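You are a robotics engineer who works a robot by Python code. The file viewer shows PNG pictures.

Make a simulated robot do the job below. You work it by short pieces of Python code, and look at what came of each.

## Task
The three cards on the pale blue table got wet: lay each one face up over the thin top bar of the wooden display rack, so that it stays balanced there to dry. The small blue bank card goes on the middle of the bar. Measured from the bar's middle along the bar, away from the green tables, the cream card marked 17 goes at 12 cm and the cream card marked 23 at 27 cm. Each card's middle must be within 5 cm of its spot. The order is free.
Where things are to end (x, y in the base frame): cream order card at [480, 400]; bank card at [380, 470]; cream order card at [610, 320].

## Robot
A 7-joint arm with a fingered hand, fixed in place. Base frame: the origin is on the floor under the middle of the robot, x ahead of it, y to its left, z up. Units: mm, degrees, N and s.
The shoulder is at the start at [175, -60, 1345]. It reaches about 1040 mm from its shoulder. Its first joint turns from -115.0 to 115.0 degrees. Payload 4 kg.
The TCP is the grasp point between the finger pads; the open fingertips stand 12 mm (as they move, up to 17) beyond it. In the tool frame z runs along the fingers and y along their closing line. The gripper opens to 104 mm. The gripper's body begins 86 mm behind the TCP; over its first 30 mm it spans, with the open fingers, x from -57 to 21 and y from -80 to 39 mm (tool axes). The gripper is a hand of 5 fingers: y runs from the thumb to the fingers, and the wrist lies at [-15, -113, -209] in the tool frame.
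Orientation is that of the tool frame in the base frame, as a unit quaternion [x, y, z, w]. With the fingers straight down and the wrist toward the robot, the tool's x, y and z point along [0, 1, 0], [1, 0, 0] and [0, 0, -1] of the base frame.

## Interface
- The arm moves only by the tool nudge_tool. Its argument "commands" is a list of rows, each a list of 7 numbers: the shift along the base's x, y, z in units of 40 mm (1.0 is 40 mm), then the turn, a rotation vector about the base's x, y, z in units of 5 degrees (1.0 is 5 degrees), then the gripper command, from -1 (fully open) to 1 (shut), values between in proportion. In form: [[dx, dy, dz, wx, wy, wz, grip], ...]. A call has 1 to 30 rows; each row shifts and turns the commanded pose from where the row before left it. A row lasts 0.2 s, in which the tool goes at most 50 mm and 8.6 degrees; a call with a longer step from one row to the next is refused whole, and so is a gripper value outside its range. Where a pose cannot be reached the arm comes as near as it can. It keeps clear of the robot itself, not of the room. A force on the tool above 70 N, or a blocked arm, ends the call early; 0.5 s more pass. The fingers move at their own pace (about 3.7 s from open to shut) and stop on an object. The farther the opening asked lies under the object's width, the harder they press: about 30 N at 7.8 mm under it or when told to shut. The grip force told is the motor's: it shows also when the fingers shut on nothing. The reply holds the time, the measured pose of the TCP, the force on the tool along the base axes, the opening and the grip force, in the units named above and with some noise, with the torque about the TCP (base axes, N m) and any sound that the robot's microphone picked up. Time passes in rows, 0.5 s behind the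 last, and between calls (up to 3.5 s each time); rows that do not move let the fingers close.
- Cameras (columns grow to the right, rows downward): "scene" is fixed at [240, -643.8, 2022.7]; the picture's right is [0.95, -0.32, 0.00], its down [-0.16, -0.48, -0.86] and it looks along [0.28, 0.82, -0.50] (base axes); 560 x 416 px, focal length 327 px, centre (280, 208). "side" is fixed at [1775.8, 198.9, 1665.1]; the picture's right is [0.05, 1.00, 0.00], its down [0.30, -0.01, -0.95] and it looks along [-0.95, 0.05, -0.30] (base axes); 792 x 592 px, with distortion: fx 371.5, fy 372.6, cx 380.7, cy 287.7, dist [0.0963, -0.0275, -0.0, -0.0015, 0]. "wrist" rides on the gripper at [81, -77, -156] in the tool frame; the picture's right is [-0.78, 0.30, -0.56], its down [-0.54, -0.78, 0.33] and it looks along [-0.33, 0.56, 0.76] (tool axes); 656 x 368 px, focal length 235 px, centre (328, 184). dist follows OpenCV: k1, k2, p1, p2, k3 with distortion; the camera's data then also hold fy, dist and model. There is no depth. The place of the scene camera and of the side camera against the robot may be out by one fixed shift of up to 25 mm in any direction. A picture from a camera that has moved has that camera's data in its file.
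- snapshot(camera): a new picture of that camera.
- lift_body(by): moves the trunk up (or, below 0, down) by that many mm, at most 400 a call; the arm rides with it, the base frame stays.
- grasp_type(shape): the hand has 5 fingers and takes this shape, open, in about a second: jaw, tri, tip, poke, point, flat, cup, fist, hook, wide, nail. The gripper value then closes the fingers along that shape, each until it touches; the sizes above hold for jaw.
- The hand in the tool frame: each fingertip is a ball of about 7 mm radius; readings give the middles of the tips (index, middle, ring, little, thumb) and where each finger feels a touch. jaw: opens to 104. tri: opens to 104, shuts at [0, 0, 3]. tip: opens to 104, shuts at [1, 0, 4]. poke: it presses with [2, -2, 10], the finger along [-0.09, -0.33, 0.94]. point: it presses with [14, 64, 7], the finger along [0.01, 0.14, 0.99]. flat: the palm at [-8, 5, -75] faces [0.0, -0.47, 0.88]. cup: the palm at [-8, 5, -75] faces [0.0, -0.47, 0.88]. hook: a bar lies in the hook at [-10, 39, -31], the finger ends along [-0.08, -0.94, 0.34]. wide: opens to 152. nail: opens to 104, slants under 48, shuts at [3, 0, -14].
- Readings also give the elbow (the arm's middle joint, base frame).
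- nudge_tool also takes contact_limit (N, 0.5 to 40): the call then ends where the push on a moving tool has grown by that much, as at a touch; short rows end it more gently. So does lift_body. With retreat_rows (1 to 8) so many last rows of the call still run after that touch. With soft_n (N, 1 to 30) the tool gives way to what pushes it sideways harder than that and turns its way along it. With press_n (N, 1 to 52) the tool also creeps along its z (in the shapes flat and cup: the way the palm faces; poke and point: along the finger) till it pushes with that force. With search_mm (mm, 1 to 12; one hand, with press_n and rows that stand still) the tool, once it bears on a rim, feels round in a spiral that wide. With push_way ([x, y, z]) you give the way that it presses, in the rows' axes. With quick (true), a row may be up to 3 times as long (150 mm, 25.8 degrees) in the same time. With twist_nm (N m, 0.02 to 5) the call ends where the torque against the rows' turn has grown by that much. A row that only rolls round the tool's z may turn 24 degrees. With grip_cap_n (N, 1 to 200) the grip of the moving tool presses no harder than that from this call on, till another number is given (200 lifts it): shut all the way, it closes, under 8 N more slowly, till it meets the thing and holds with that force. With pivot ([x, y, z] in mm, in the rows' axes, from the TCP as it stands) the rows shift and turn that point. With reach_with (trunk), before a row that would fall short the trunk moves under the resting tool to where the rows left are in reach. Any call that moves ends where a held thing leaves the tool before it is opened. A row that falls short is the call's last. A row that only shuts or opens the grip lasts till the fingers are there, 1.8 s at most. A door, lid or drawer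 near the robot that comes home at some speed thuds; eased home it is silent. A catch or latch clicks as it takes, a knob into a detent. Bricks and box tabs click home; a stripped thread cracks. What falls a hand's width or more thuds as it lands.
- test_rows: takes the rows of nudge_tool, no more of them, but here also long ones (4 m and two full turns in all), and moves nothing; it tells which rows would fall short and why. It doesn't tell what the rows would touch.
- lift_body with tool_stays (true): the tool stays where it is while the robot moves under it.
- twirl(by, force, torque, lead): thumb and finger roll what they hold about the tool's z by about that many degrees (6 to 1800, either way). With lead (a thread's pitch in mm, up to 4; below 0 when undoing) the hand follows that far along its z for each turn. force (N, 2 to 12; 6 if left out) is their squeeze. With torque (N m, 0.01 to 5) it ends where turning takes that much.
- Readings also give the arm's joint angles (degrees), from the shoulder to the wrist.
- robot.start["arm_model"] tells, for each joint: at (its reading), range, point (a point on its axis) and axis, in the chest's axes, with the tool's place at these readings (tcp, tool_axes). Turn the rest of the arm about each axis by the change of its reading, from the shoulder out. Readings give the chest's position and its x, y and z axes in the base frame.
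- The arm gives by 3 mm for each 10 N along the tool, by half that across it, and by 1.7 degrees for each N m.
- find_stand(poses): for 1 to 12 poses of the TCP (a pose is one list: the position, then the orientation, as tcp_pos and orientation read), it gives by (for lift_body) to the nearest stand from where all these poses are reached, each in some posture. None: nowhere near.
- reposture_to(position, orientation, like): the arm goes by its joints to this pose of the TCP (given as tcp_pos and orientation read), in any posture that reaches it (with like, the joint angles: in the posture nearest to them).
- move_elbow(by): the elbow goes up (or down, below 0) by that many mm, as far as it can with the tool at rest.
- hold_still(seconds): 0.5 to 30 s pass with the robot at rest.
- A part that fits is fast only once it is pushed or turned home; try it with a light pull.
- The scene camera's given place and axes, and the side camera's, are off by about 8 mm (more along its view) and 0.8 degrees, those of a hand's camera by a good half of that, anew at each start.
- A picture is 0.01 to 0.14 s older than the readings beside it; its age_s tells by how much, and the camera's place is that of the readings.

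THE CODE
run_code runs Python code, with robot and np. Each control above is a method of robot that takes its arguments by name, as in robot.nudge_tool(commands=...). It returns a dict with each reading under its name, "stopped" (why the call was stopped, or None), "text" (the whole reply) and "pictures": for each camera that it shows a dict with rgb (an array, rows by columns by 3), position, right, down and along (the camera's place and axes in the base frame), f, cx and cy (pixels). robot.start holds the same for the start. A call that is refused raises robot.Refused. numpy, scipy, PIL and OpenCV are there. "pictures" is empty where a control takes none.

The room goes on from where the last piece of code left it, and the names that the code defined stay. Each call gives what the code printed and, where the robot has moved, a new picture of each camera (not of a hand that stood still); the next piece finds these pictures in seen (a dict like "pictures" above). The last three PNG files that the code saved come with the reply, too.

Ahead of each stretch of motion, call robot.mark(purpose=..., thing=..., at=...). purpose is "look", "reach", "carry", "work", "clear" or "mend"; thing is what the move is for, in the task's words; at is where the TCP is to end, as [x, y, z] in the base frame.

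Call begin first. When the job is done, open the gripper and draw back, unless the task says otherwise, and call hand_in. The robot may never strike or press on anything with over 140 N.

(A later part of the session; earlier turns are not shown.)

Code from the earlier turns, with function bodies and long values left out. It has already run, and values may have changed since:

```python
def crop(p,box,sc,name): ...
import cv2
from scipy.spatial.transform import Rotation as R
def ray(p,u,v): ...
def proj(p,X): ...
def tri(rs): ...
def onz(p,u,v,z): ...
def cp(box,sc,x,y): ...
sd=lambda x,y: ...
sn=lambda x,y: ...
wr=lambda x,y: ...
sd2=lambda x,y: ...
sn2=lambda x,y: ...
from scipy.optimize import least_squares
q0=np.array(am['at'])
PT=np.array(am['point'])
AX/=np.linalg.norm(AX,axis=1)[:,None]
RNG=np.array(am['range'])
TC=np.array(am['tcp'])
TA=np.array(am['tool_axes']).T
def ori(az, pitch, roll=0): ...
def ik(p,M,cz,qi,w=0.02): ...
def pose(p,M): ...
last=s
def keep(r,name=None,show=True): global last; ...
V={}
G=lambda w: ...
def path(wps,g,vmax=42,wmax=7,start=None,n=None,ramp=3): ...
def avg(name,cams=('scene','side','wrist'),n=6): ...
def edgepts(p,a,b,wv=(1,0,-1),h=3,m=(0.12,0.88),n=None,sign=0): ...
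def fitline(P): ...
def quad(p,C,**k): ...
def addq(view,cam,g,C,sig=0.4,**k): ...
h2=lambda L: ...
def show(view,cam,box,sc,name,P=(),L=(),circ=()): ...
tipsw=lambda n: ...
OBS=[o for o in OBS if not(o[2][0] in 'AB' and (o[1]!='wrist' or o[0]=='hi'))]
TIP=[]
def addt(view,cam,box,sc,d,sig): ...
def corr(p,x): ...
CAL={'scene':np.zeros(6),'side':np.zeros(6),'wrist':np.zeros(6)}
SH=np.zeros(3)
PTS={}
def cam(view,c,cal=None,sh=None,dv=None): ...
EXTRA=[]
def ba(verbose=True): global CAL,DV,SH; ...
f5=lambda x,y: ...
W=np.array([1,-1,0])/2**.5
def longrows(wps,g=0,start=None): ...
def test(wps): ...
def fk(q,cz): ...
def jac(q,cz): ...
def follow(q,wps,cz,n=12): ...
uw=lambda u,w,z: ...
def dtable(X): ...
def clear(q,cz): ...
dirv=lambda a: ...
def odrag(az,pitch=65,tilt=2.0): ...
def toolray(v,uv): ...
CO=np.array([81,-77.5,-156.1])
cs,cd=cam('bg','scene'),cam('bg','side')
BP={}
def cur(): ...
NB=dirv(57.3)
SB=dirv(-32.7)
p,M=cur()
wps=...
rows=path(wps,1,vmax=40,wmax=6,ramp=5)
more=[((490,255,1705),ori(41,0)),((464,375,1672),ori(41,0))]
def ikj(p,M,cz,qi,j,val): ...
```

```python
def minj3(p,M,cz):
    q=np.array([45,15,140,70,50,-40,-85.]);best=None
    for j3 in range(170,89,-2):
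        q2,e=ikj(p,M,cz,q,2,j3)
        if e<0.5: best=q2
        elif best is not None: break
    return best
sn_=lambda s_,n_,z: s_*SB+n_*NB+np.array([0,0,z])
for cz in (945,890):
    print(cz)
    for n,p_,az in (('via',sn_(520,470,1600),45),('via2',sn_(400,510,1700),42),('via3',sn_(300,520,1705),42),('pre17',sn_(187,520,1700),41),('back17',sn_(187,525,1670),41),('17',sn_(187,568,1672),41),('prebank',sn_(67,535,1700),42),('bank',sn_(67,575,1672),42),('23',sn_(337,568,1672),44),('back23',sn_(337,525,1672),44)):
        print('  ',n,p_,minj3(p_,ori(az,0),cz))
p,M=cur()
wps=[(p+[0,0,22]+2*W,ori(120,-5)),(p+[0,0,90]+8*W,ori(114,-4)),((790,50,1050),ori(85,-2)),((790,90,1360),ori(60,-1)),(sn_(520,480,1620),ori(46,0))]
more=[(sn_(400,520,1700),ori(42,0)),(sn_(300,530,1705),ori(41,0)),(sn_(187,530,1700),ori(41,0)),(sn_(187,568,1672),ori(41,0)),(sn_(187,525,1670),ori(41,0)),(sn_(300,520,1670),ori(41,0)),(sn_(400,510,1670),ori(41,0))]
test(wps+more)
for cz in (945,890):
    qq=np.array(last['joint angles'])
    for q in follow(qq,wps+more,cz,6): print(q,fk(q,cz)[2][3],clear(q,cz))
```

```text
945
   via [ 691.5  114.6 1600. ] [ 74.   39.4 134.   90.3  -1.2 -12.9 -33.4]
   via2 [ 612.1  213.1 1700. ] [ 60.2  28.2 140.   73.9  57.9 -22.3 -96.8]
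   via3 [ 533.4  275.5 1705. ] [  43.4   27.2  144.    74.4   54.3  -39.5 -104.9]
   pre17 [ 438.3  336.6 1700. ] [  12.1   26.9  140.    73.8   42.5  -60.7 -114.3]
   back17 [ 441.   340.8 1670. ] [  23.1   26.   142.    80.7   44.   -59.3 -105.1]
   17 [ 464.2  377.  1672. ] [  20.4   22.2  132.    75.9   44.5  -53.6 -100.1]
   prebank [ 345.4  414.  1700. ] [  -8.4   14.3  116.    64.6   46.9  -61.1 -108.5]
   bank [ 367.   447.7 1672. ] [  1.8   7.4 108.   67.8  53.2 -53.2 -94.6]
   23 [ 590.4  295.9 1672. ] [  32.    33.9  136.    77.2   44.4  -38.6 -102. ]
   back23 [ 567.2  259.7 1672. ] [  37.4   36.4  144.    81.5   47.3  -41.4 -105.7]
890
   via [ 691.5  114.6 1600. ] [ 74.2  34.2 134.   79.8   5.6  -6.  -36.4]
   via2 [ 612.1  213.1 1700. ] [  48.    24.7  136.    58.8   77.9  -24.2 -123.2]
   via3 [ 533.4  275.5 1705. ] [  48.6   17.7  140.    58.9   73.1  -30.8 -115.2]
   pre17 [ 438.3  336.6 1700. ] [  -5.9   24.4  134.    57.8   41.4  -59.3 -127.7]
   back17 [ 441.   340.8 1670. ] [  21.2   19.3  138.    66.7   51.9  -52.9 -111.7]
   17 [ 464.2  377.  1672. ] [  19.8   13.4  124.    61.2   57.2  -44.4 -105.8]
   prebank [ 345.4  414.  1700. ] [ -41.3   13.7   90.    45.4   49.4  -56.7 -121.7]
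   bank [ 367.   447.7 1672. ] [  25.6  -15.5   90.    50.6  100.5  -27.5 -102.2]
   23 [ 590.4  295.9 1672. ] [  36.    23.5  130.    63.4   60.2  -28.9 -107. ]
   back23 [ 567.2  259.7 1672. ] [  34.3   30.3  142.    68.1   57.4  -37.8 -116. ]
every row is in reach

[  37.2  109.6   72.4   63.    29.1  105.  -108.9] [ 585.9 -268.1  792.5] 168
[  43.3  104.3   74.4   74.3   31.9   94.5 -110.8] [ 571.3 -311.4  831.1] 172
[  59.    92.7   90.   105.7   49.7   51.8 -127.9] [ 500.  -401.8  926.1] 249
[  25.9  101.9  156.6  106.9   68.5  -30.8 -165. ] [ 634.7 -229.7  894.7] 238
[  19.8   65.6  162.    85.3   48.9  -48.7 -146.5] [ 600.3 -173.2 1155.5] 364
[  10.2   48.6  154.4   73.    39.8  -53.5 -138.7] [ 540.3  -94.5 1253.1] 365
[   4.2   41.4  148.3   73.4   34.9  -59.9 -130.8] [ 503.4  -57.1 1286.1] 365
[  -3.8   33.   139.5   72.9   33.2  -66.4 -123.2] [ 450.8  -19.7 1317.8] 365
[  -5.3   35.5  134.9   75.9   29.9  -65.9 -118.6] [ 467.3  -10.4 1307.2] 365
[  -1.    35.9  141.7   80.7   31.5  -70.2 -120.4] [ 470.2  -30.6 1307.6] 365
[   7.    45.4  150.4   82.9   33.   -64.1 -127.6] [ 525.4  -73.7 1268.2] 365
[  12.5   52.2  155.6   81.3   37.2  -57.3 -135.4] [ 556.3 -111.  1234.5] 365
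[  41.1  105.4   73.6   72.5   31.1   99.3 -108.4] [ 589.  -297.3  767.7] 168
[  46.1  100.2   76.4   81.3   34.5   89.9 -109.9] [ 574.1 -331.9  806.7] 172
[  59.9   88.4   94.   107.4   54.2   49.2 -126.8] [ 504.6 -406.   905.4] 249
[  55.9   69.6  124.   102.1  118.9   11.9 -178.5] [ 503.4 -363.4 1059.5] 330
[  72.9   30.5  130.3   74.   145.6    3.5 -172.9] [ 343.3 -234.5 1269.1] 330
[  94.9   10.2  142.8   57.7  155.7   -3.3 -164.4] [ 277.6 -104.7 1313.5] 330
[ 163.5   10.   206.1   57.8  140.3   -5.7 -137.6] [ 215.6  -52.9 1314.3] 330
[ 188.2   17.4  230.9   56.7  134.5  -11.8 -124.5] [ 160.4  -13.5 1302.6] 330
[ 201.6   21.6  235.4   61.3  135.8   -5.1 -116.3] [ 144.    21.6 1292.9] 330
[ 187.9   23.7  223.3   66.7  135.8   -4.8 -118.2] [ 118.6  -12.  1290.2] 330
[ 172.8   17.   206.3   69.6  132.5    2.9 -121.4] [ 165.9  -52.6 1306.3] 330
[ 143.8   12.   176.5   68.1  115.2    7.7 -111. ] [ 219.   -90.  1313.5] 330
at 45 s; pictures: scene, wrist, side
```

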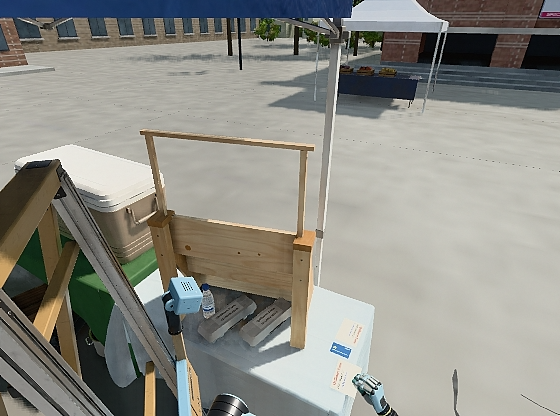

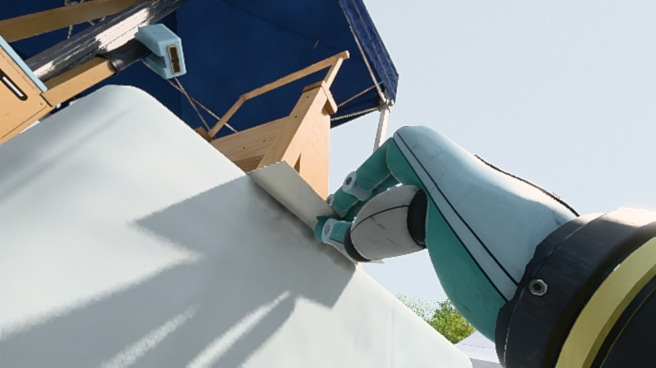

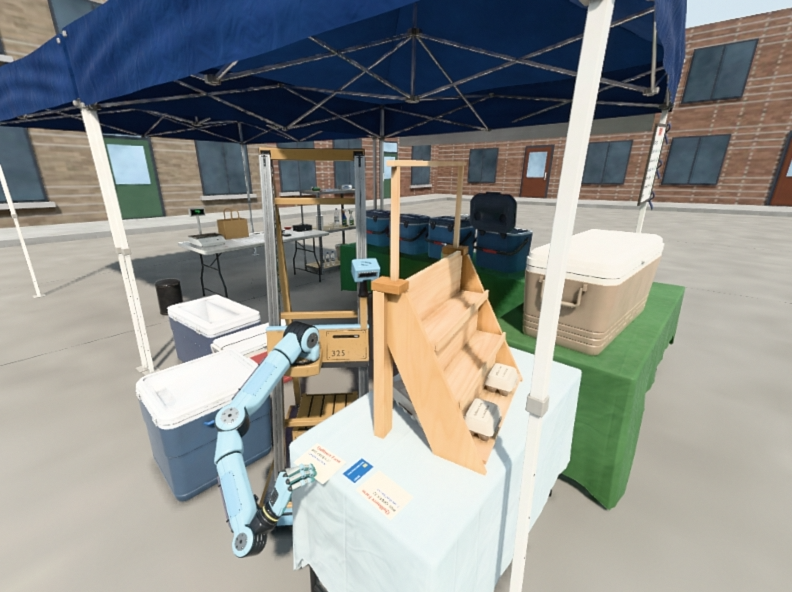

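```python
def fkj(q,cz):
    Rm=np.eye(3);t=np.zeros(3);ps=[];ax=[]
    for i in range(7):
        ps.append(Rm@PT[i]+t);ax.append(Rm@AX[i])
        Ri=cv2.Rodrigues(AX[i]*np.radians(q[i]-q0[i]))[0]
        t=Rm@(PT[i]-Ri@PT[i])+t; Rm=Rm@Ri
    P=Rm@TC+t;ps=np.array(ps);ax=np.array(ax)
    J=np.r_[np.cross(ax,P-ps).T,ax.T*300]*np.pi/180
    return P+[175.6+(1344.7-cz)*0.1836,0.3,cz],Rm@TA,J
def simrows(q,rows,cz,start,sub=3):
    q=np.array(q,float);p,M=start;out=[];err=0
    for r in rows:
        for k in range(sub):
            p=p+np.array(r[:3])*40/sub;M=cv2.Rodrigues(np.radians(np.array(r[3:6])*5/sub))[0]@M
            for it in range(2):
                a,B,J=fkj(q,cz);e=np.r_[p-a,cv2.Rodrigues(M@B.T)[0].ravel()*300]
                dq=J.T@np.linalg.solve(J@J.T+1e-2*np.eye(6),e)
                bad=(q+dq>RNG[:,1])|(q+dq<RNG[:,0])
                if bad.any():
                    d0=np.where(bad,np.clip(q+dq,RNG[:,0],RNG[:,1])-q,0);e2=e-J@d0;J=J*~bad;dq=d0+J.T@np.linalg.solve(J@J.T+1e-2*np.eye(6),e2)
                q=np.clip(q+dq,RNG[:,0],RNG[:,1])
        out.append(q.copy());err=max(err,np.linalg.norm(fkj(q,cz)[0]-p))
    return np.array(out),err
st=cur();p,M=st;res=[]
for x1,a1 in ((760,70),(760,85),(800,70),(800,85)):
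  for x2 in (740,790):
    for a2 in (42,50,58):
        wps=[(p+[0,0,22]+2*W,ori(120,-5)),(p+[0,0,90]+8*W,ori(114,-4)),((x1,35,1050),ori(a1,-2)),((x2,75,1360),ori(a2,-1)),(sn_(520,485,1620),ori(42,0))]
        more=[(sn_(400,535,1700),ori(41,0)),(sn_(300,550,1705),ori(41,0)),(sn_(187,565,1690),ori(41,0))]
        rows=path(wps,1,vmax=40,wmax=6,ramp=5); rows2=path(more,1,start=wps[-1])
        Q,e=simrows(last['joint angles'],rows+rows2,945,st)
        print(x1,a1,x2,a2,len(rows),Q[len(rows)-1],Q[-1],'len',np.abs(np.diff(Q,axis=0)).sum().round(),'maxstep',np.abs(np.diff(Q,axis=0)).max().round(),'J3max',Q[:,2].max().round(),round(e,1),robot.test_rows(commands=rows)['text'][:40].replace('\n',' '))
```

```text
760 70 740 42 29 [  41.    55.5  146.4   86.1   48.8  -33.7 -120.2] [  19.4   20.6  130.8   71.8   47.   -51.6 -102.7] len 844.0 maxstep 23.0 J3max 147.0 0.0 every row is in reach fingertips at the 
760 70 740 50 29 [  41.    55.5  146.4   86.1   48.8  -33.7 -120.2] [  19.4   20.6  130.8   71.8   47.   -51.6 -102.7] len 801.0 maxstep 18.0 J3max 147.0 0.1 every row is in reach fingertips at the 
760 70 740 58 29 [  40.9   55.5  146.5   86.1   48.8  -33.8 -120.4] [  19.2   20.7  130.8   71.8   46.9  -51.7 -102.8] len 769.0 maxstep 14.0 J3max 147.0 0.0 every row is in reach fingertips at the 
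760 70 790 42 29 [  40.1   56.   147.    86.1   48.8  -34.5 -121.4] [  17.8   21.3  130.6   71.8   46.3  -52.3 -103.5] len 816.0 maxstep 20.0 J3max 147.0 0.0 every row is in reach fingertips at the 
760 70 790 50 29 [  40.1   56.   147.    86.1   48.8  -34.5 -121.4] [  17.8   21.3  130.6   71.8   46.3  -52.3 -103.5] len 776.0 maxstep 16.0 J3max 147.0 0.0 every row is in reach fingertips at the 
760 70 790 58 29 [  40.1   56.   147.    86.1   48.8  -34.5 -121.4] [  17.8   21.3  130.6   71.8   46.3  -52.3 -103.5] len 747.0 maxstep 11.0 J3max 147.0 0.0 every row is in reach fingertips at the 
760 85 740 42 27 [  41.    55.5  146.4   86.1   48.8  -33.7 -120.2] [  19.4   20.6  130.8   71.8   47.   -51.6 -102.7] len 861.0 maxstep 27.0 J3max 147.0 0.5 every row is in reach fingertips at the 
760 85 740 50 27 [  41.    55.5  146.4   86.1   48.8  -33.7 -120.2] [  19.4   20.6  130.8   71.8   47.   -51.6 -102.7] len 799.0 maxstep 30.0 J3max 147.0 0.7 every row is in reach fingertips at the 
760 85 740 58 27 [  40.9   55.5  146.5   86.1   48.8  -33.8 -120.4] [  19.2   20.7  130.8   71.8   46.9  -51.7 -102.8] len 764.0 maxstep 23.0 J3max 147.0 4.9 every row is in reach fingertips at the 
760 85 790 42 27 [  40.1   56.   147.    86.1   48.8  -34.5 -121.4] [  17.8   21.3  130.6   71.8   46.3  -52.3 -103.5] len 811.0 maxstep 26.0 J3max 147.0 0.1 every row is in reach fingertips at the 
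760 85 790 50 27 [  40.1   56.   147.    86.1   48.8  -34.5 -121.4] [  17.8   21.3  130.6   71.8   46.3  -52.3 -103.5] len 789.0 maxstep 22.0 J3max 147.0 0.6 every row is in reach fingertips at the 
760 85 790 58 27 [  40.1   56.   147.    86.1   48.8  -34.5 -121.4] [  17.8   21.3  130.6   71.8   46.3  -52.3 -103.5] len 748.0 maxstep 25.0 J3max 147.0 0.0 every row is in reach fingertips at the 
800 70 740 42 29 [  41.5   55.2  146.2   86.1   48.8  -33.3 -119.6] [  20.1   20.3  130.9   71.8   47.3  -51.3 -102.3] len 840.0 maxstep 19.0 J3max 147.0 0.2 every row is in reach fingertips at the 
800 70 740 50 29 [  41.5   55.2  146.1   86.1   48.8  -33.3 -119.6] [  20.2   20.3  130.9   71.8   47.3  -51.3 -102.3] len 783.0 maxstep 20.0 J3max 147.0 0.0 every row is in reach fingertips at the 
800 70 740 58 29 [  41.3   55.3  146.3   86.1   48.8  -33.4 -119.8] [  19.9   20.4  130.9   71.8   47.2  -51.4 -102.4] len 749.0 maxstep 17.0 J3max 147.0 0.0 every row is in reach fingertips at the 
800 70 790 42 29 [  40.1   56.   147.    86.1   48.8  -34.5 -121.4] [  17.8   21.3  130.6   71.8   46.3  -52.3 -103.5] len 803.0 maxstep 17.0 J3max 147.0 0.1 every row is in reach fingertips at the 
800 70 790 50 29 [  40.1   56.   147.    86.1   48.8  -34.5 -121.4] [  17.8   21.3  130.6   71.8   46.3  -52.3 -103.5] len 758.0 maxstep 16.0 J3max 147.0 0.0 every row is in reach fingertips at the 
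800 70 790 58 29 [  40.1   56.   147.    86.1   48.8  -34.5 -121.4] [  17.8   21.3  130.6   71.8   46.3  -52.3 -103.5] len 722.0 maxstep 13.0 J3max 147.0 0.0 every row is in reach fingertips at the 
800 85 740 42 27 [  41.5   55.2  146.2   86.1   48.8  -33.3 -119.6] [  20.1   20.3  130.9   71.8   47.3  -51.3 -102.3] len 834.0 maxstep 31.0 J3max 147.0 0.1 every row is in reach fingertips at the 
800 85 740 50 27 [  41.5   55.2  146.1   86.1   48.8  -33.3 -119.6] [  20.2   20.3  130.9   71.8   47.3  -51.3 -102.3] len 814.0 maxstep 22.0 J3max 147.0 1.5 every row is in reach fingertips at the 
800 85 740 58 27 [  41.3   55.3  146.3   86.1   48.8  -33.4 -119.8] [  19.9   20.4  130.9   71.8   47.2  -51.4 -102.4] len 780.0 maxstep 24.0 J3max 147.0 1.5 every row is in reach fingertips at the 
800 85 790 42 27 [  40.1   56.   147.    86.1   48.8  -34.5 -121.4] [  17.8   21.3  130.6   71.8   46.3  -52.3 -103.5] len 795.0 maxstep 29.0 J3max 147.0 0.1 every row is in reach fingertips at the 
800 85 790 50 27 [  40.1   56.   147.    86.1   48.8  -34.5 -121.4] [  17.8   21.3  130.6   71.8   46.3  -52.3 -103.5] len 754.0 maxstep 24.0 J3max 147.0 0.1 every row is in reach fingertips at the 
800 85 790 58 27 [  40.1   56.   147.    86.1   48.8  -34.5 -121.4] [  17.8   21.3  130.6   71.8   46.3  -52.3 -103.5] len 719.0 maxstep 22.0 J3max 147.0 0.1 every row is in reach fingertips at the
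at 45 s; pictures: scene, wrist, side
```

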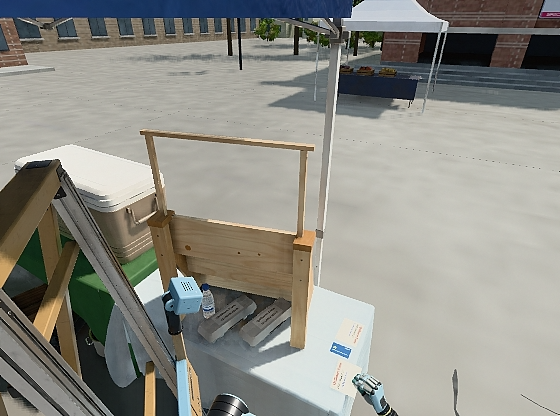

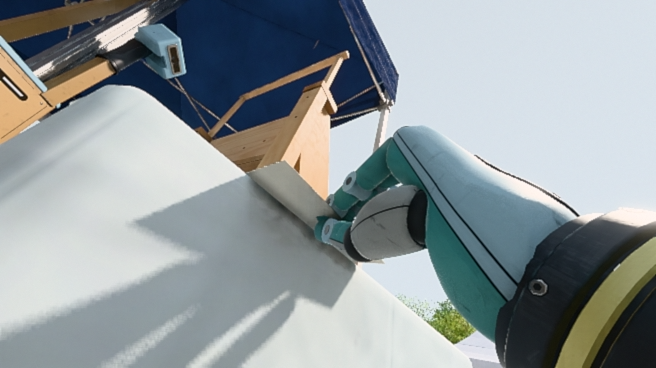

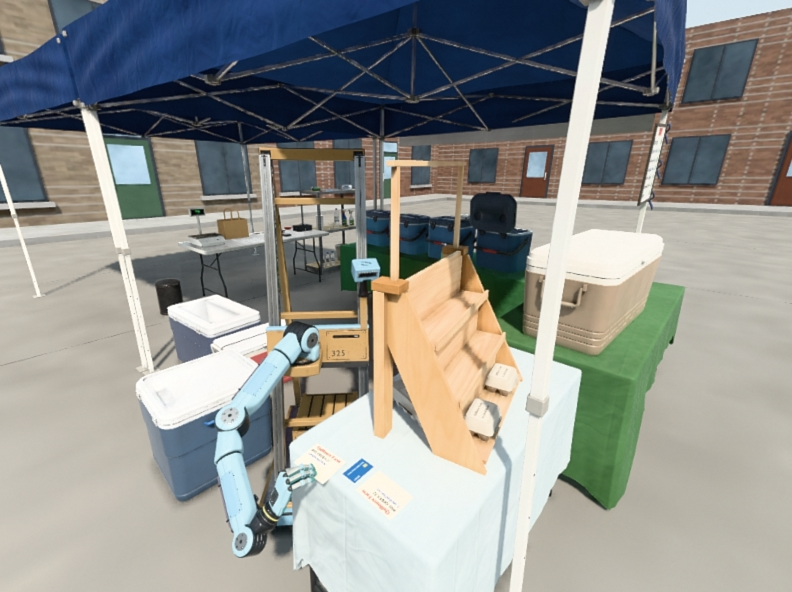

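```python
def liftpath(az,pit=-5):
    p,M=cur()
    return [(p+[0,0,22]+2*W,ori(az,pit)),(p+[0,0,90]+8*W,ori(az-8,pit*0.8)),((790,35,1050),ori(71,-2)),((785,75,1360),ori(59,-1)),(sn_(520,485,1620),ori(42,0))]
rows=path(liftpath(120),1,vmax=40,wmax=6,ramp=5)
print(len(rows),robot.test_rows(commands=rows)['text'][:30])
robot.mark(purpose='carry',thing='cream card marked 17',at=[464,375,1672])
keep(robot.nudge_tool(commands=rows),'viaA')
avg('viaA')
crop(V['viaA']['pics']['wrist'],(0,0,656,368),2,'a.png')
```

```text
28 every row is in reach
fingerti
viaA {'stopped': None, 'time_s': 51.8, 'tcp_pos': [703.0, 128.5, 1619.5], 'orientation': [0.287, 0.648, 0.645, 0.285], 'force': [-0.2, -0.3, 0.7], 'moment': [-0.05, 0.0, -0.01], 'opening': 0.2, 'gripper_force': 9.8, 'fingertips': [[4.9, 2.0, 2.7], [-10.4, 2.9, 3.2], [-28.8, 0.6, -0.1], [-42.7, 2.2, -11.8], [-0.1, -7.5, 2.6]], 'touch': [[5.3, -2.2, 4.2], None, [-28.1, -5.4, 0.3], None, [-0.7, -3.1, 3.0]], 'joint angles': [48.0, 50.9, 142.1, 85.5, 48.6, -27.5, -110.6], 'elbow': [474.9, -271.6, 1235.9], "joints allow a turn about the tool's z of": [140.0, -100.0], 'chest position': [248.9, -0.8, 943.4]}
at 52 s; pictures: scene, wrist, side, a.png
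```

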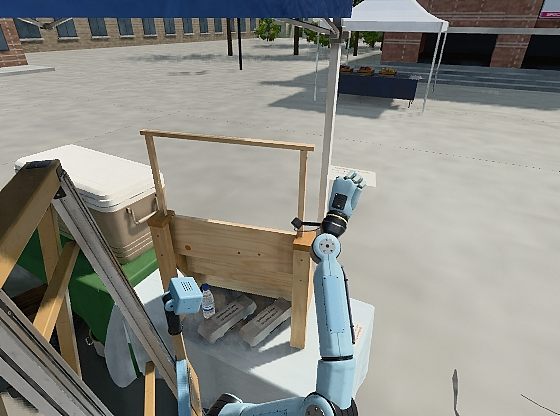

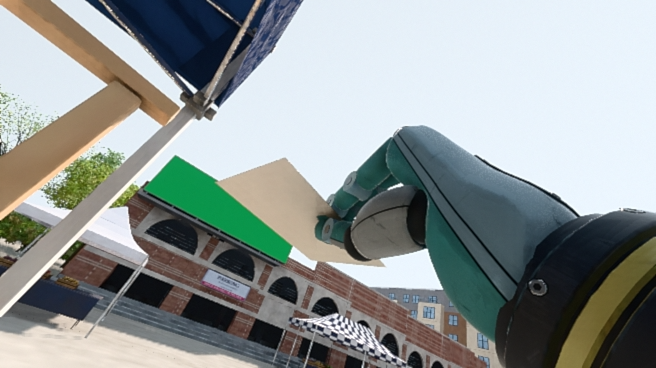

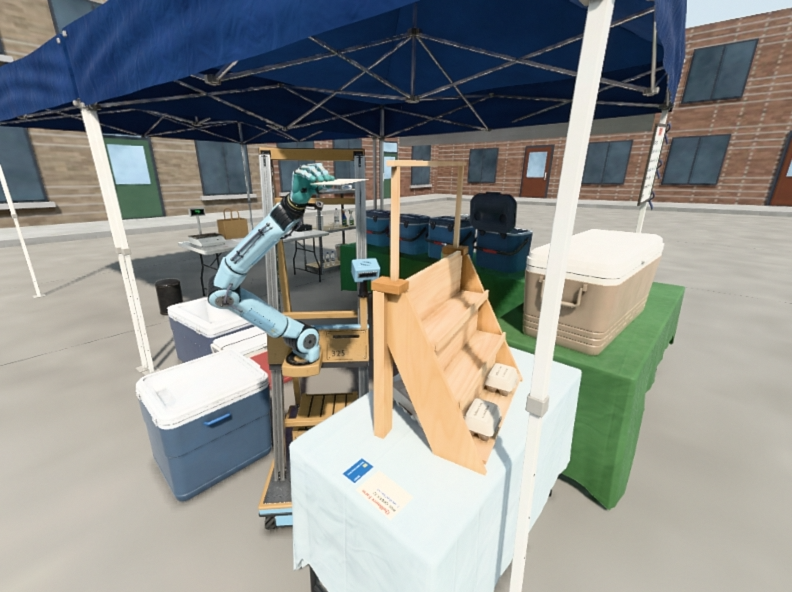

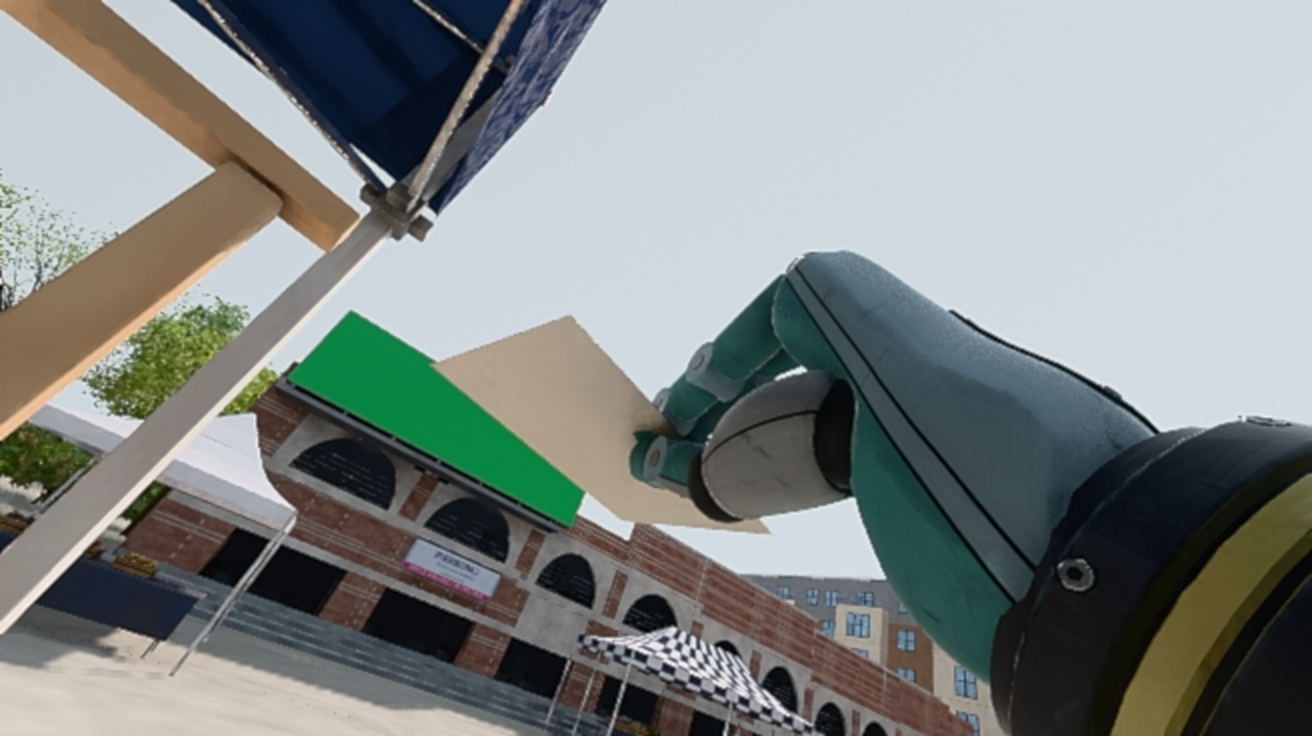

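```python
show('viaA','wrist',(0,0,200,150),7,'a.png')
show('viaA','side',(285,155,375,210),14,'b.png')
show('viaA','scene',(318,158,388,200),18,'c.png')
Q=quad(V['viaA']['pics']['wrist'],h2([(430,364),(621,518),(774,533),(569,315)]),wv=(.3,.4,.3),h=2); print(Q*2+1)
```

```text
[[429.5 364.8]
 [620.2 521.1]
 [771.8 534.6]
 [570.6 314.4]]
at 52 s; pictures: a.png, b.png, c.png
```

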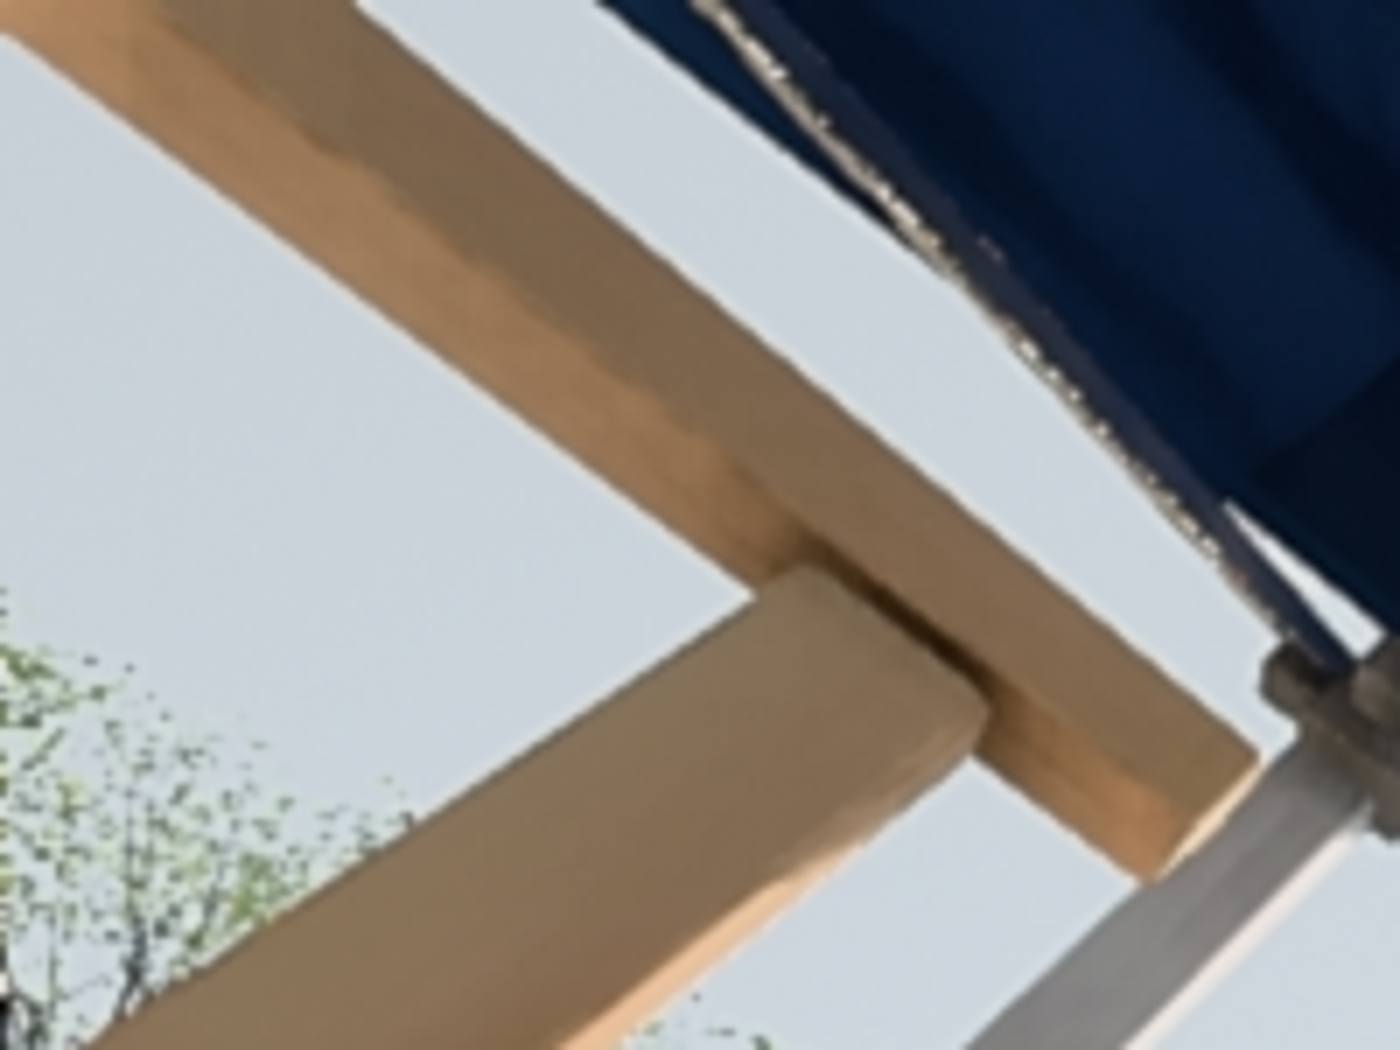

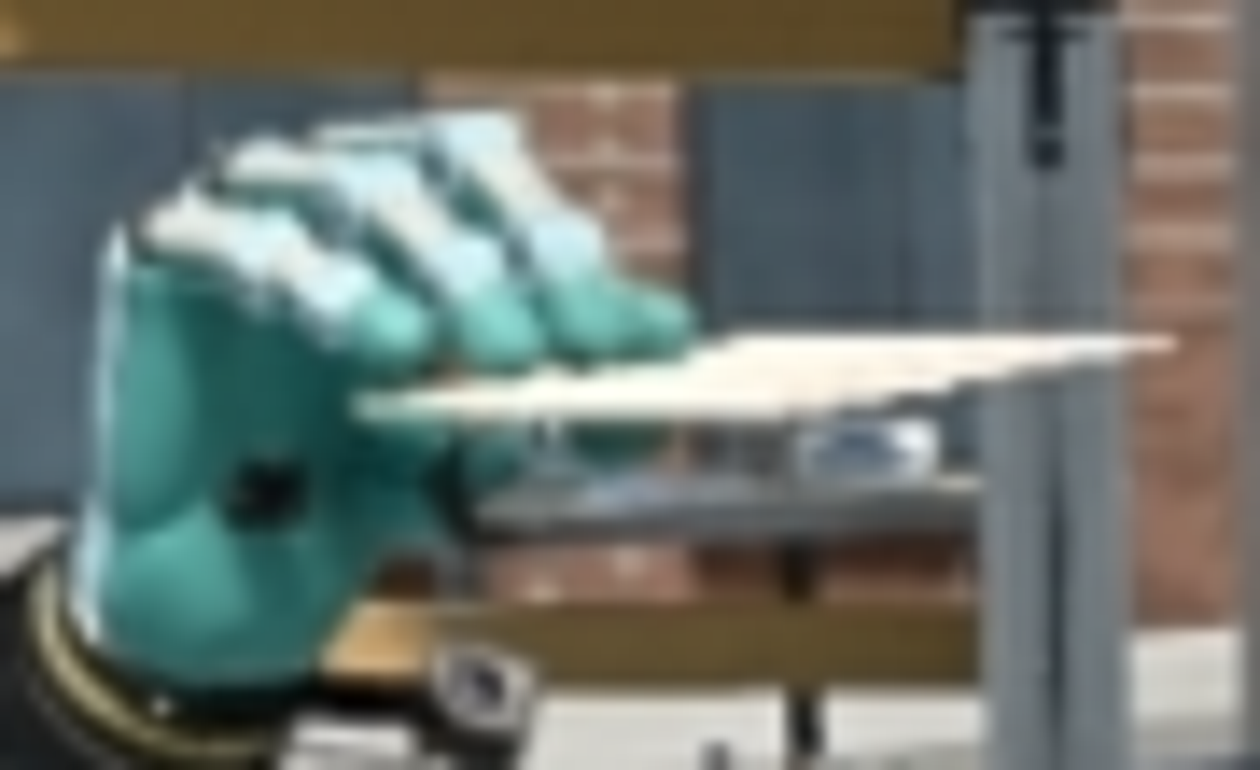

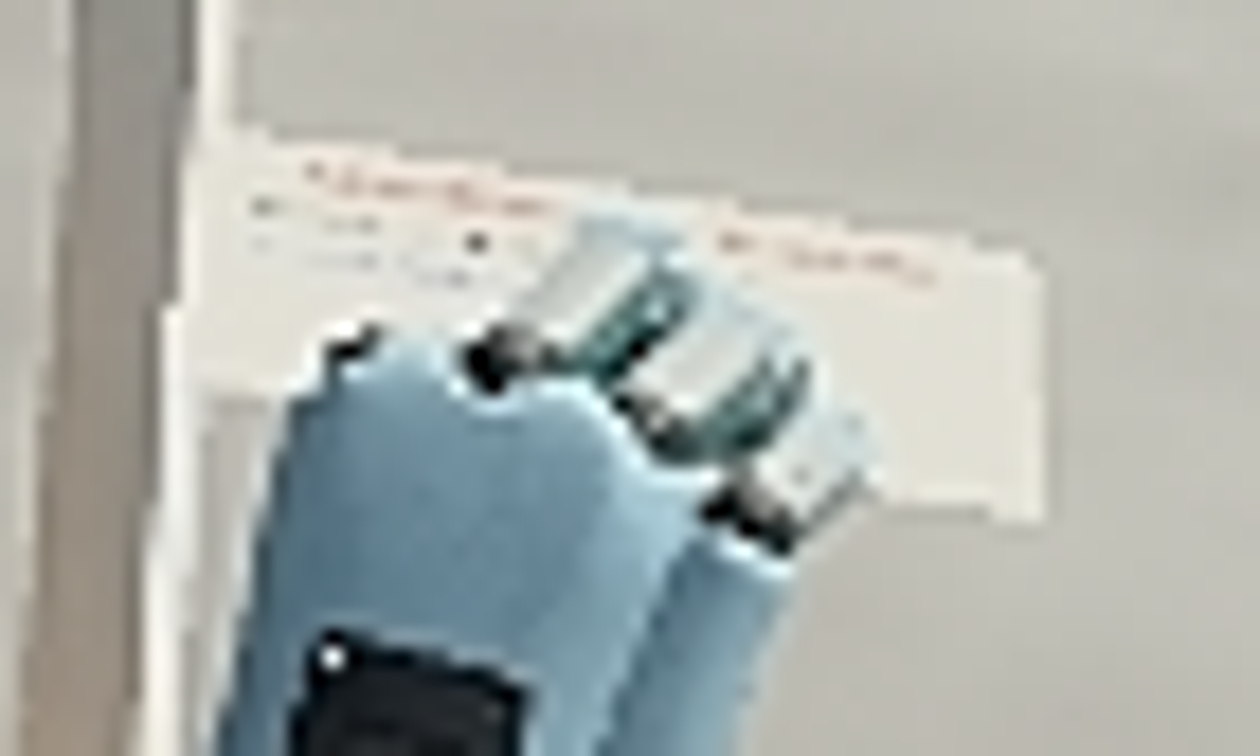

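```python
show('viaA','wrist',(200,140,400,280),7,'a.png')
```

```text
at 52 s; pictures: a.png
```

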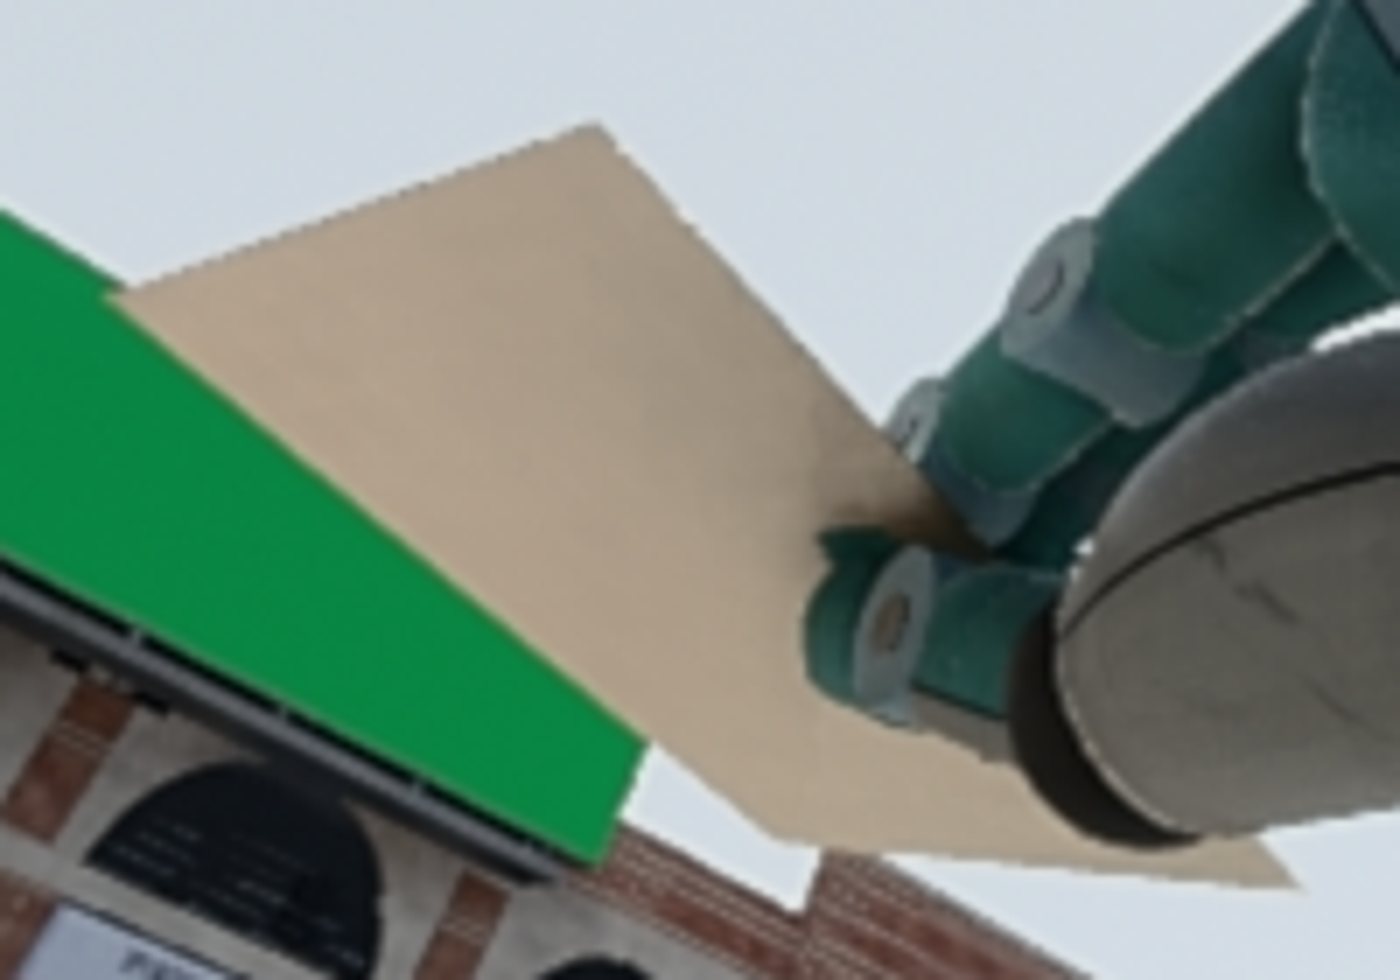

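```python
CO=np.array([81,-77.4,-156.0])
CA=R.from_matrix([V[n]['M'].T@np.c_[tuple(V[n]['pics']['wrist'][k] for k in('right','down','along'))] for n in V]).mean().as_matrix()
def tool0(v):
    if 'T0' not in V[v]:
        w=V[v]['pics']['wrist']; M=R.from_matrix(np.c_[w['right'],w['down'],w['along']]@CA.T).as_matrix()
        V[v]['T0']=(0.5*V[v]['p']+0.5*(np.array(w['position'])-M@CO),M)
    return V[v]['T0']
rod=lambda r: cv2.Rodrigues(np.radians(np.array(r,float)))[0]
def corr(p,x):
    q=dict(p);A=np.c_[p['right'],p['down'],p['along']]
    q['position']=np.array(p['position'])+A@x[:3]; q['right'],q['down'],q['along']=(A@rod(x[3:6])).T
    return q
PAR={'scene':CAL['scene'].copy(),'side':CAL['side'].copy(),'wrist':CAL['wrist'].copy(),'sh':SH.copy()}
PAR.update({k:v.copy() for k,v in PTS.items()})
def tool(v,P=None):
    P=P or PAR; p,M=tool0(v); d=P.get('dv_'+v)
    return (p,M) if d is None else (p+d[:3],M@rod(d[3:]))
def cam(v,c,P=None):
    P=P or PAR; q=dict(V[v]['pics'][c])
    if c=='wrist':
        p,M=tool(v,P); q['position']=p+M@CO; q['right'],q['down'],q['along']=(M@CA).T; return corr(q,P[c])
    q=corr(q,P[c]); q['position']=q['position']+P['sh']; return q
PAR['bar']=np.array([394,472.5,1668,-32.7,640,27,15.])
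def barpt(P,e,sd_,top):  # e: +1 near end; sd_: -1 robot side; top 1/0
    x,y,z,a,L,w,h=P['bar']; return np.array([x,y,z-(1-top)*h])+dirv(a)*e*L/2+dirv(a+90)*sd_*w/2
BOBS=[];BLINE=[];HOBS=[];HELD={}
def addb(v,c,box,sc,d,sig):
    for k,xy in d.items(): BOBS.append((v,c,k,*cp(box,sc,*xy),sig))
def addl(v,c,k,a,b,sig=0.4,h=2,**kw):
    E=edgepts(V[v]['pics'][c],a,b,wv=kw.pop('wv',(.3,.4,.3)),h=h,m=(0,1),**kw); l=fitline(E)
    print(v,c,k,'line rms',np.std(E@l[:2]+l[2]).round(2),'shift',[round(float(np.array(x)@l[:2]+l[2]),1) for x in(a,b)])
    for x in (a,b):
        x=np.array(x,float); x=x-l[:2]*(x@l[:2]+l[2]); BLINE.append((v,c,k,*x,sig))
def heldpts(P,v):
    hx,hz=HELD[v]['size']; h=P['h_'+v]
    return h[:3]+np.array([[hx,0,hz],[-hx,0,hz],[-hx,0,-hz],[hx,0,-hz]])/2@rod(h[3:]).T
def addh(v,c,box,sc,d,sig):
    for k,xy in d.items(): HOBS.append((v,c,k,*cp(box,sc,*xy),sig))
def ba2(free=None):
    for v in {o[0] for o in OBS+TIP+BOBS+BLINE+HOBS if o[1]=='wrist'}: PAR.setdefault('dv_'+v,np.zeros(6))
    ks=[k for k in PAR if free is None or free(k)]; ix=np.cumsum([0]+[len(PAR[k]) for k in ks])
    def un(x): P=dict(PAR); P.update({k:x[ix[i]:ix[i+1]] for i,k in enumerate(ks)}); return P
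    lab=[]
    def f(x):
        P=un(x);cs={};r=[];L=[]
        def C(v,c):
            if (v,c) not in cs: cs[v,c]=cam(v,c,P)
            return cs[v,c]
        for v,c,n,u,w,sg in OBS: r.append((proj(C(v,c),P[n])[0]-(u,w))/sg);L.append((v,c,n))
        for v,c,i,u,w,sg in TIP: p,M=tool(v,P); r.append((proj(C(v,c),p+M@V[v]['tips'][i])[0]-(u,w))/(sg*1.3));L.append((v,c,i))
        for v,c,k,u,w,sg in BOBS: r.append((proj(C(v,c),barpt(P,*k))[0]-(u,w))/sg);L.append((v,c,k))
        for v,c,k,u,w,sg in BLINE:
            o,d=ray(C(v,c),u,w); n=np.cross(barpt(P,1,*k)-o,barpt(P,-1,*k)-o); r.append([n@d/np.linalg.norm(n)*C(v,c)['f']/sg]);L.append((v,c,k,'line'))
        for v,c,i,u,w,sg in HOBS: p,M=tool(v,P); r.append((proj(C(v,c),p+M@heldpts(P,v)[i-1])[0]-(u,w))/sg);L.append((v,c,'h',i))
        for v,H in HELD.items():
            h=P['h_'+v]
            if H.get('touch') is not None: r.append([(np.array(H['touch'])-h[:3])@rod(h[3:])[:,1]/0.5]);L.append((v,'touch'))
        r+=[P['scene']/[5,5,8,.5,.5,.5],P['side']/[5,5,8,.5,.5,.5],P['wrist']/[3,3,4,.3,.3,.3],P['sh']/12]+[P[k]/[.8,.8,.8,.1,.1,.1] for k in P if k.startswith('dv_')]
        zs=np.array([P[g+i][2] for g in 'bAB' for i in '1234']); r.append((zs-zs.mean())/0.4)
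        for e in EXTRA: r.append(np.atleast_1d(e(P,C)))
        lab[:]=[(l,round(float(np.linalg.norm(e)),1)) for l,e in zip(L,r)] if lab else []
        return np.concatenate(r)
    sol=least_squares(f,np.concatenate([PAR[k] for k in ks]),loss='soft_l1',f_scale=2,max_nfev=12)
    PAR.update(un(sol.x)); lab.append(0); f(sol.x)
    print('rms',np.sqrt(np.mean(sol.fun**2)).round(2),[l for l in lab if l[1]>2.2])
    sd_=np.sqrt(np.diag(np.linalg.pinv(sol.jac.T@sol.jac)))
    for i,k in enumerate(ks):
        if k in('bar','wrist','scene','side','sh') or k.startswith('h_'): print(k,np.round(PAR[k],2).tolist(),'+-',sd_[ix[i]:ix[i+1]])
addb('viaA','wrist',(0,0),7,{(1,-1,1):(1261,755),(1,1,0):(1147,886)},0.5)
addb('viaA','wrist',(0,0),7,{(1,-1,0):(1188,836)},1.0)
addl('viaA','wrist',(-1,1),cp((0,0),7,400,38),cp((0,0),7,1220,721))
addl('viaA','wrist',(1,0),cp((0,0),7,30,55),cp((0,0),7,720,570))
addb('preA','wrist',(220,40),9,{(1,-1,1):(1097,138),(1,1,0):(1108,214),(-1,-1,1):(150,527)},0.8)
addb('bg','side',(378,150),24,{(1,-1,1):(205,245),(1,-1,0):(205,388),(1,1,1):(385,243)},0.5)
addb('bg','side',(360,140),7,{(-1,1,1):(745,150),(-1,1,0):(745,180)},0.6)
addb('bg','scene',(285,135),24,{(1,-1,1):(696,296),(1,-1,0):(694,390),(1,1,1):(718,228)},0.5)
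addb('bg','scene',(125,115),6,{(-1,-1,1):(88,95),(-1,-1,0):(92,118),(-1,1,1):(103,84)},0.7)
HELD['viaA']=dict(size=(140,100),touch=(2.3,-2.7,3.5)); PAR['h_viaA']=np.array([10,-2,35,0,16,0.])
addh('viaA','wrist',(200,140),7,{1:(100,295),2:(776,838),3:(1306,892),4:(597,120)},0.4)
addh('viaA','side',(285,155),14,{3:(338,403),1:(1192,338)},0.7)
addh('viaA','side',(285,155),14,{2:(790,420),4:(735,333)},1.2)
addh('viaA','scene',(318,158),18,{2:(1044,259),3:(1043,526)},0.4)
addh('viaA','scene',(318,158),18,{1:(205,128)},1.0)
ba2()
b=PAR['bar']; NB=dirv(b[3]+90);SB=dirv(b[3]); print(b[:3]@SB,b[:3]@NB,[(np.array([*t,0])@SB,np.array([*t,0])@NB) for t in((380,470),(480,400),(610,320))])
print(PAR['dv_viaA'])
```

```text
viaA wrist (-1, 1) line rms 0.06 shift [-0.3, 0.3]
viaA wrist (1, 0) line rms 0.03 shift [0.5, 0.2]
rms 0.64 [(('hi', 'wrist', 'A2'), 2.4), (('pushA1', 'wrist', 'B1'), 2.9), (('start', 'wrist', 4), 2.6), (('overA', 'side', 2), 2.3)]
scene [-1.51, -0.19, -1.22, 0.49, 0.1, -0.48] +- [4.3 3.9 5.1 0.1 0.2 0.1]
side [2.26, 1.02, 2.75, -0.76, 0.29, 0.08] +- [4.4 4.  5.  0.1 0.2 0.1]
wrist [-2.15, 7.34, 1.58, -0.09, -0.31, -0.07] +- [0.5 0.6 0.7 0.1 0.1 0.1]
sh [-8.91, 10.93, -6.48] +- [4.7 4.9 4.1]
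bar [390.17, 470.84, 1671.01, -33.08, 640.08, 22.58, 14.79] +- [1.8 1.9 1.1 0.2 3.3 1.3 0.7]
h_viaA [7.91, -2.1, 34.82, -1.0, 16.69, 3.64] +- [0.5 0.4 0.8 0.2 0.2 0.2]
69.94058777528657 607.4808210382986 [(np.float64(61.87350726429867), np.float64(601.2251401087739)), (np.float64(183.8711125176621), np.float64(597.1527559858677)), (np.float64(336.4640709235519), np.float64(601.0756433075217))]
[ 0.  -0.1 -0.6  0.  -0.  -0. ]
at 52 s; pictures: none, as the robot has not moved
```

```python
def place_pose(v,s_,n_,z):
    h=PAR['h_'+v]; M=ori(PAR['bar'][3]+90,0)@rod(h[3:]).T
    return sn_(s_,n_,z)-M@h[:3],M
def cur():
    w=last['pictures'].get('wrist') if last.get('pictures') else None
    if w is None: w=robot.snapshot(camera='wrist')['pictures']['wrist']
    M=R.from_matrix(np.c_[w['right'],w['down'],w['along']]@CA.T).as_matrix()
    return 0.5*np.array(last['tcp_pos'],float)+0.5*(np.array(w['position'])-M@CO),M
wps=[place_pose('viaA',430,560,1700),place_pose('viaA',310,590,1712),place_pose('viaA',185,603,1691)]
rows=path(wps,1,vmax=30,ramp=4)
print(len(rows),robot.test_rows(commands=rows)['text'])
Q,e=simrows(last['joint angles'],rows,943.5,cur()); print(Q[::3],Q[-1],e)
if 'every row' in robot.test_rows(commands=rows)['text']:
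    keep(robot.nudge_tool(commands=rows),'aboveA')
    avg('aboveA')
    crop(V['aboveA']['pics']['wrist'],(0,0,656,368),2,'a.png')
    show('aboveA','side',(385,130,475,185),14,'b.png')
    show('aboveA','scene',(222,112,292,154),18,'c.png')
```

```text
16 every row is in reach
fingertips at the last pose, as now bent (base frame): [[461.0, 382.0, 1695.0], [471.0, 369.0, 1697.0], [479.0, 354.0, 1696.0], [479.0, 336.0, 1699.0], [464.0, 377.0, 1686.0]]
[[  48.    49.8  141.6   84.    49.8  -26.8 -111.3]
 [  47.    40.3  139.    74.6   57.9  -25.  -115.7]
 [  43.4   31.1  136.7   68.7   60.5  -27.7 -115.8]
 [  39.6   23.8  135.1   67.4   58.5  -32.9 -110.1]
 [  37.5   17.2  134.6   68.4   56.7  -38.8 -103.9]
 [  36.9   14.4  135.2   69.9   55.7  -42.2 -100.9]] [  36.9   14.4  135.2   69.9   55.7  -42.2 -100.9] 0.00044690794443700714
aboveA {'stopped': None, 'time_s': 55.8, 'tcp_pos': [462.9, 377.6, 1694.2], 'orientation': [0.277, 0.652, 0.63, 0.319], 'force': [0.3, -0.5, -0.1], 'moment': [-0.02, -0.03, -0.02], 'opening': 0.2, 'gripper_force': 9.4, 'fingertips': [[6.0, 2.3, 3.8], [-10.4, 2.9, 3.2], [-27.1, 0.6, 0.3], [-42.7, 2.2, -11.8], [-0.1, -7.5, 2.6]], 'touch': [[5.9, -2.1, 4.0], [-10.4, -2.6, 2.9], [-27.1, -3.5, 0.5], None, [0.2, -3.0, 3.5]], 'joint angles': [36.0, 14.4, 134.8, 70.1, 54.8, -42.7, -100.5], 'elbow': [327.4, -84.4, 1365.4], "joints allow a turn about the tool's z of": [70.0, -20.0], 'chest position': [249.9, 0.3, 944.7]}
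at 56 s; pictures: scene, wrist, side, a.png, b.png, c.png
```

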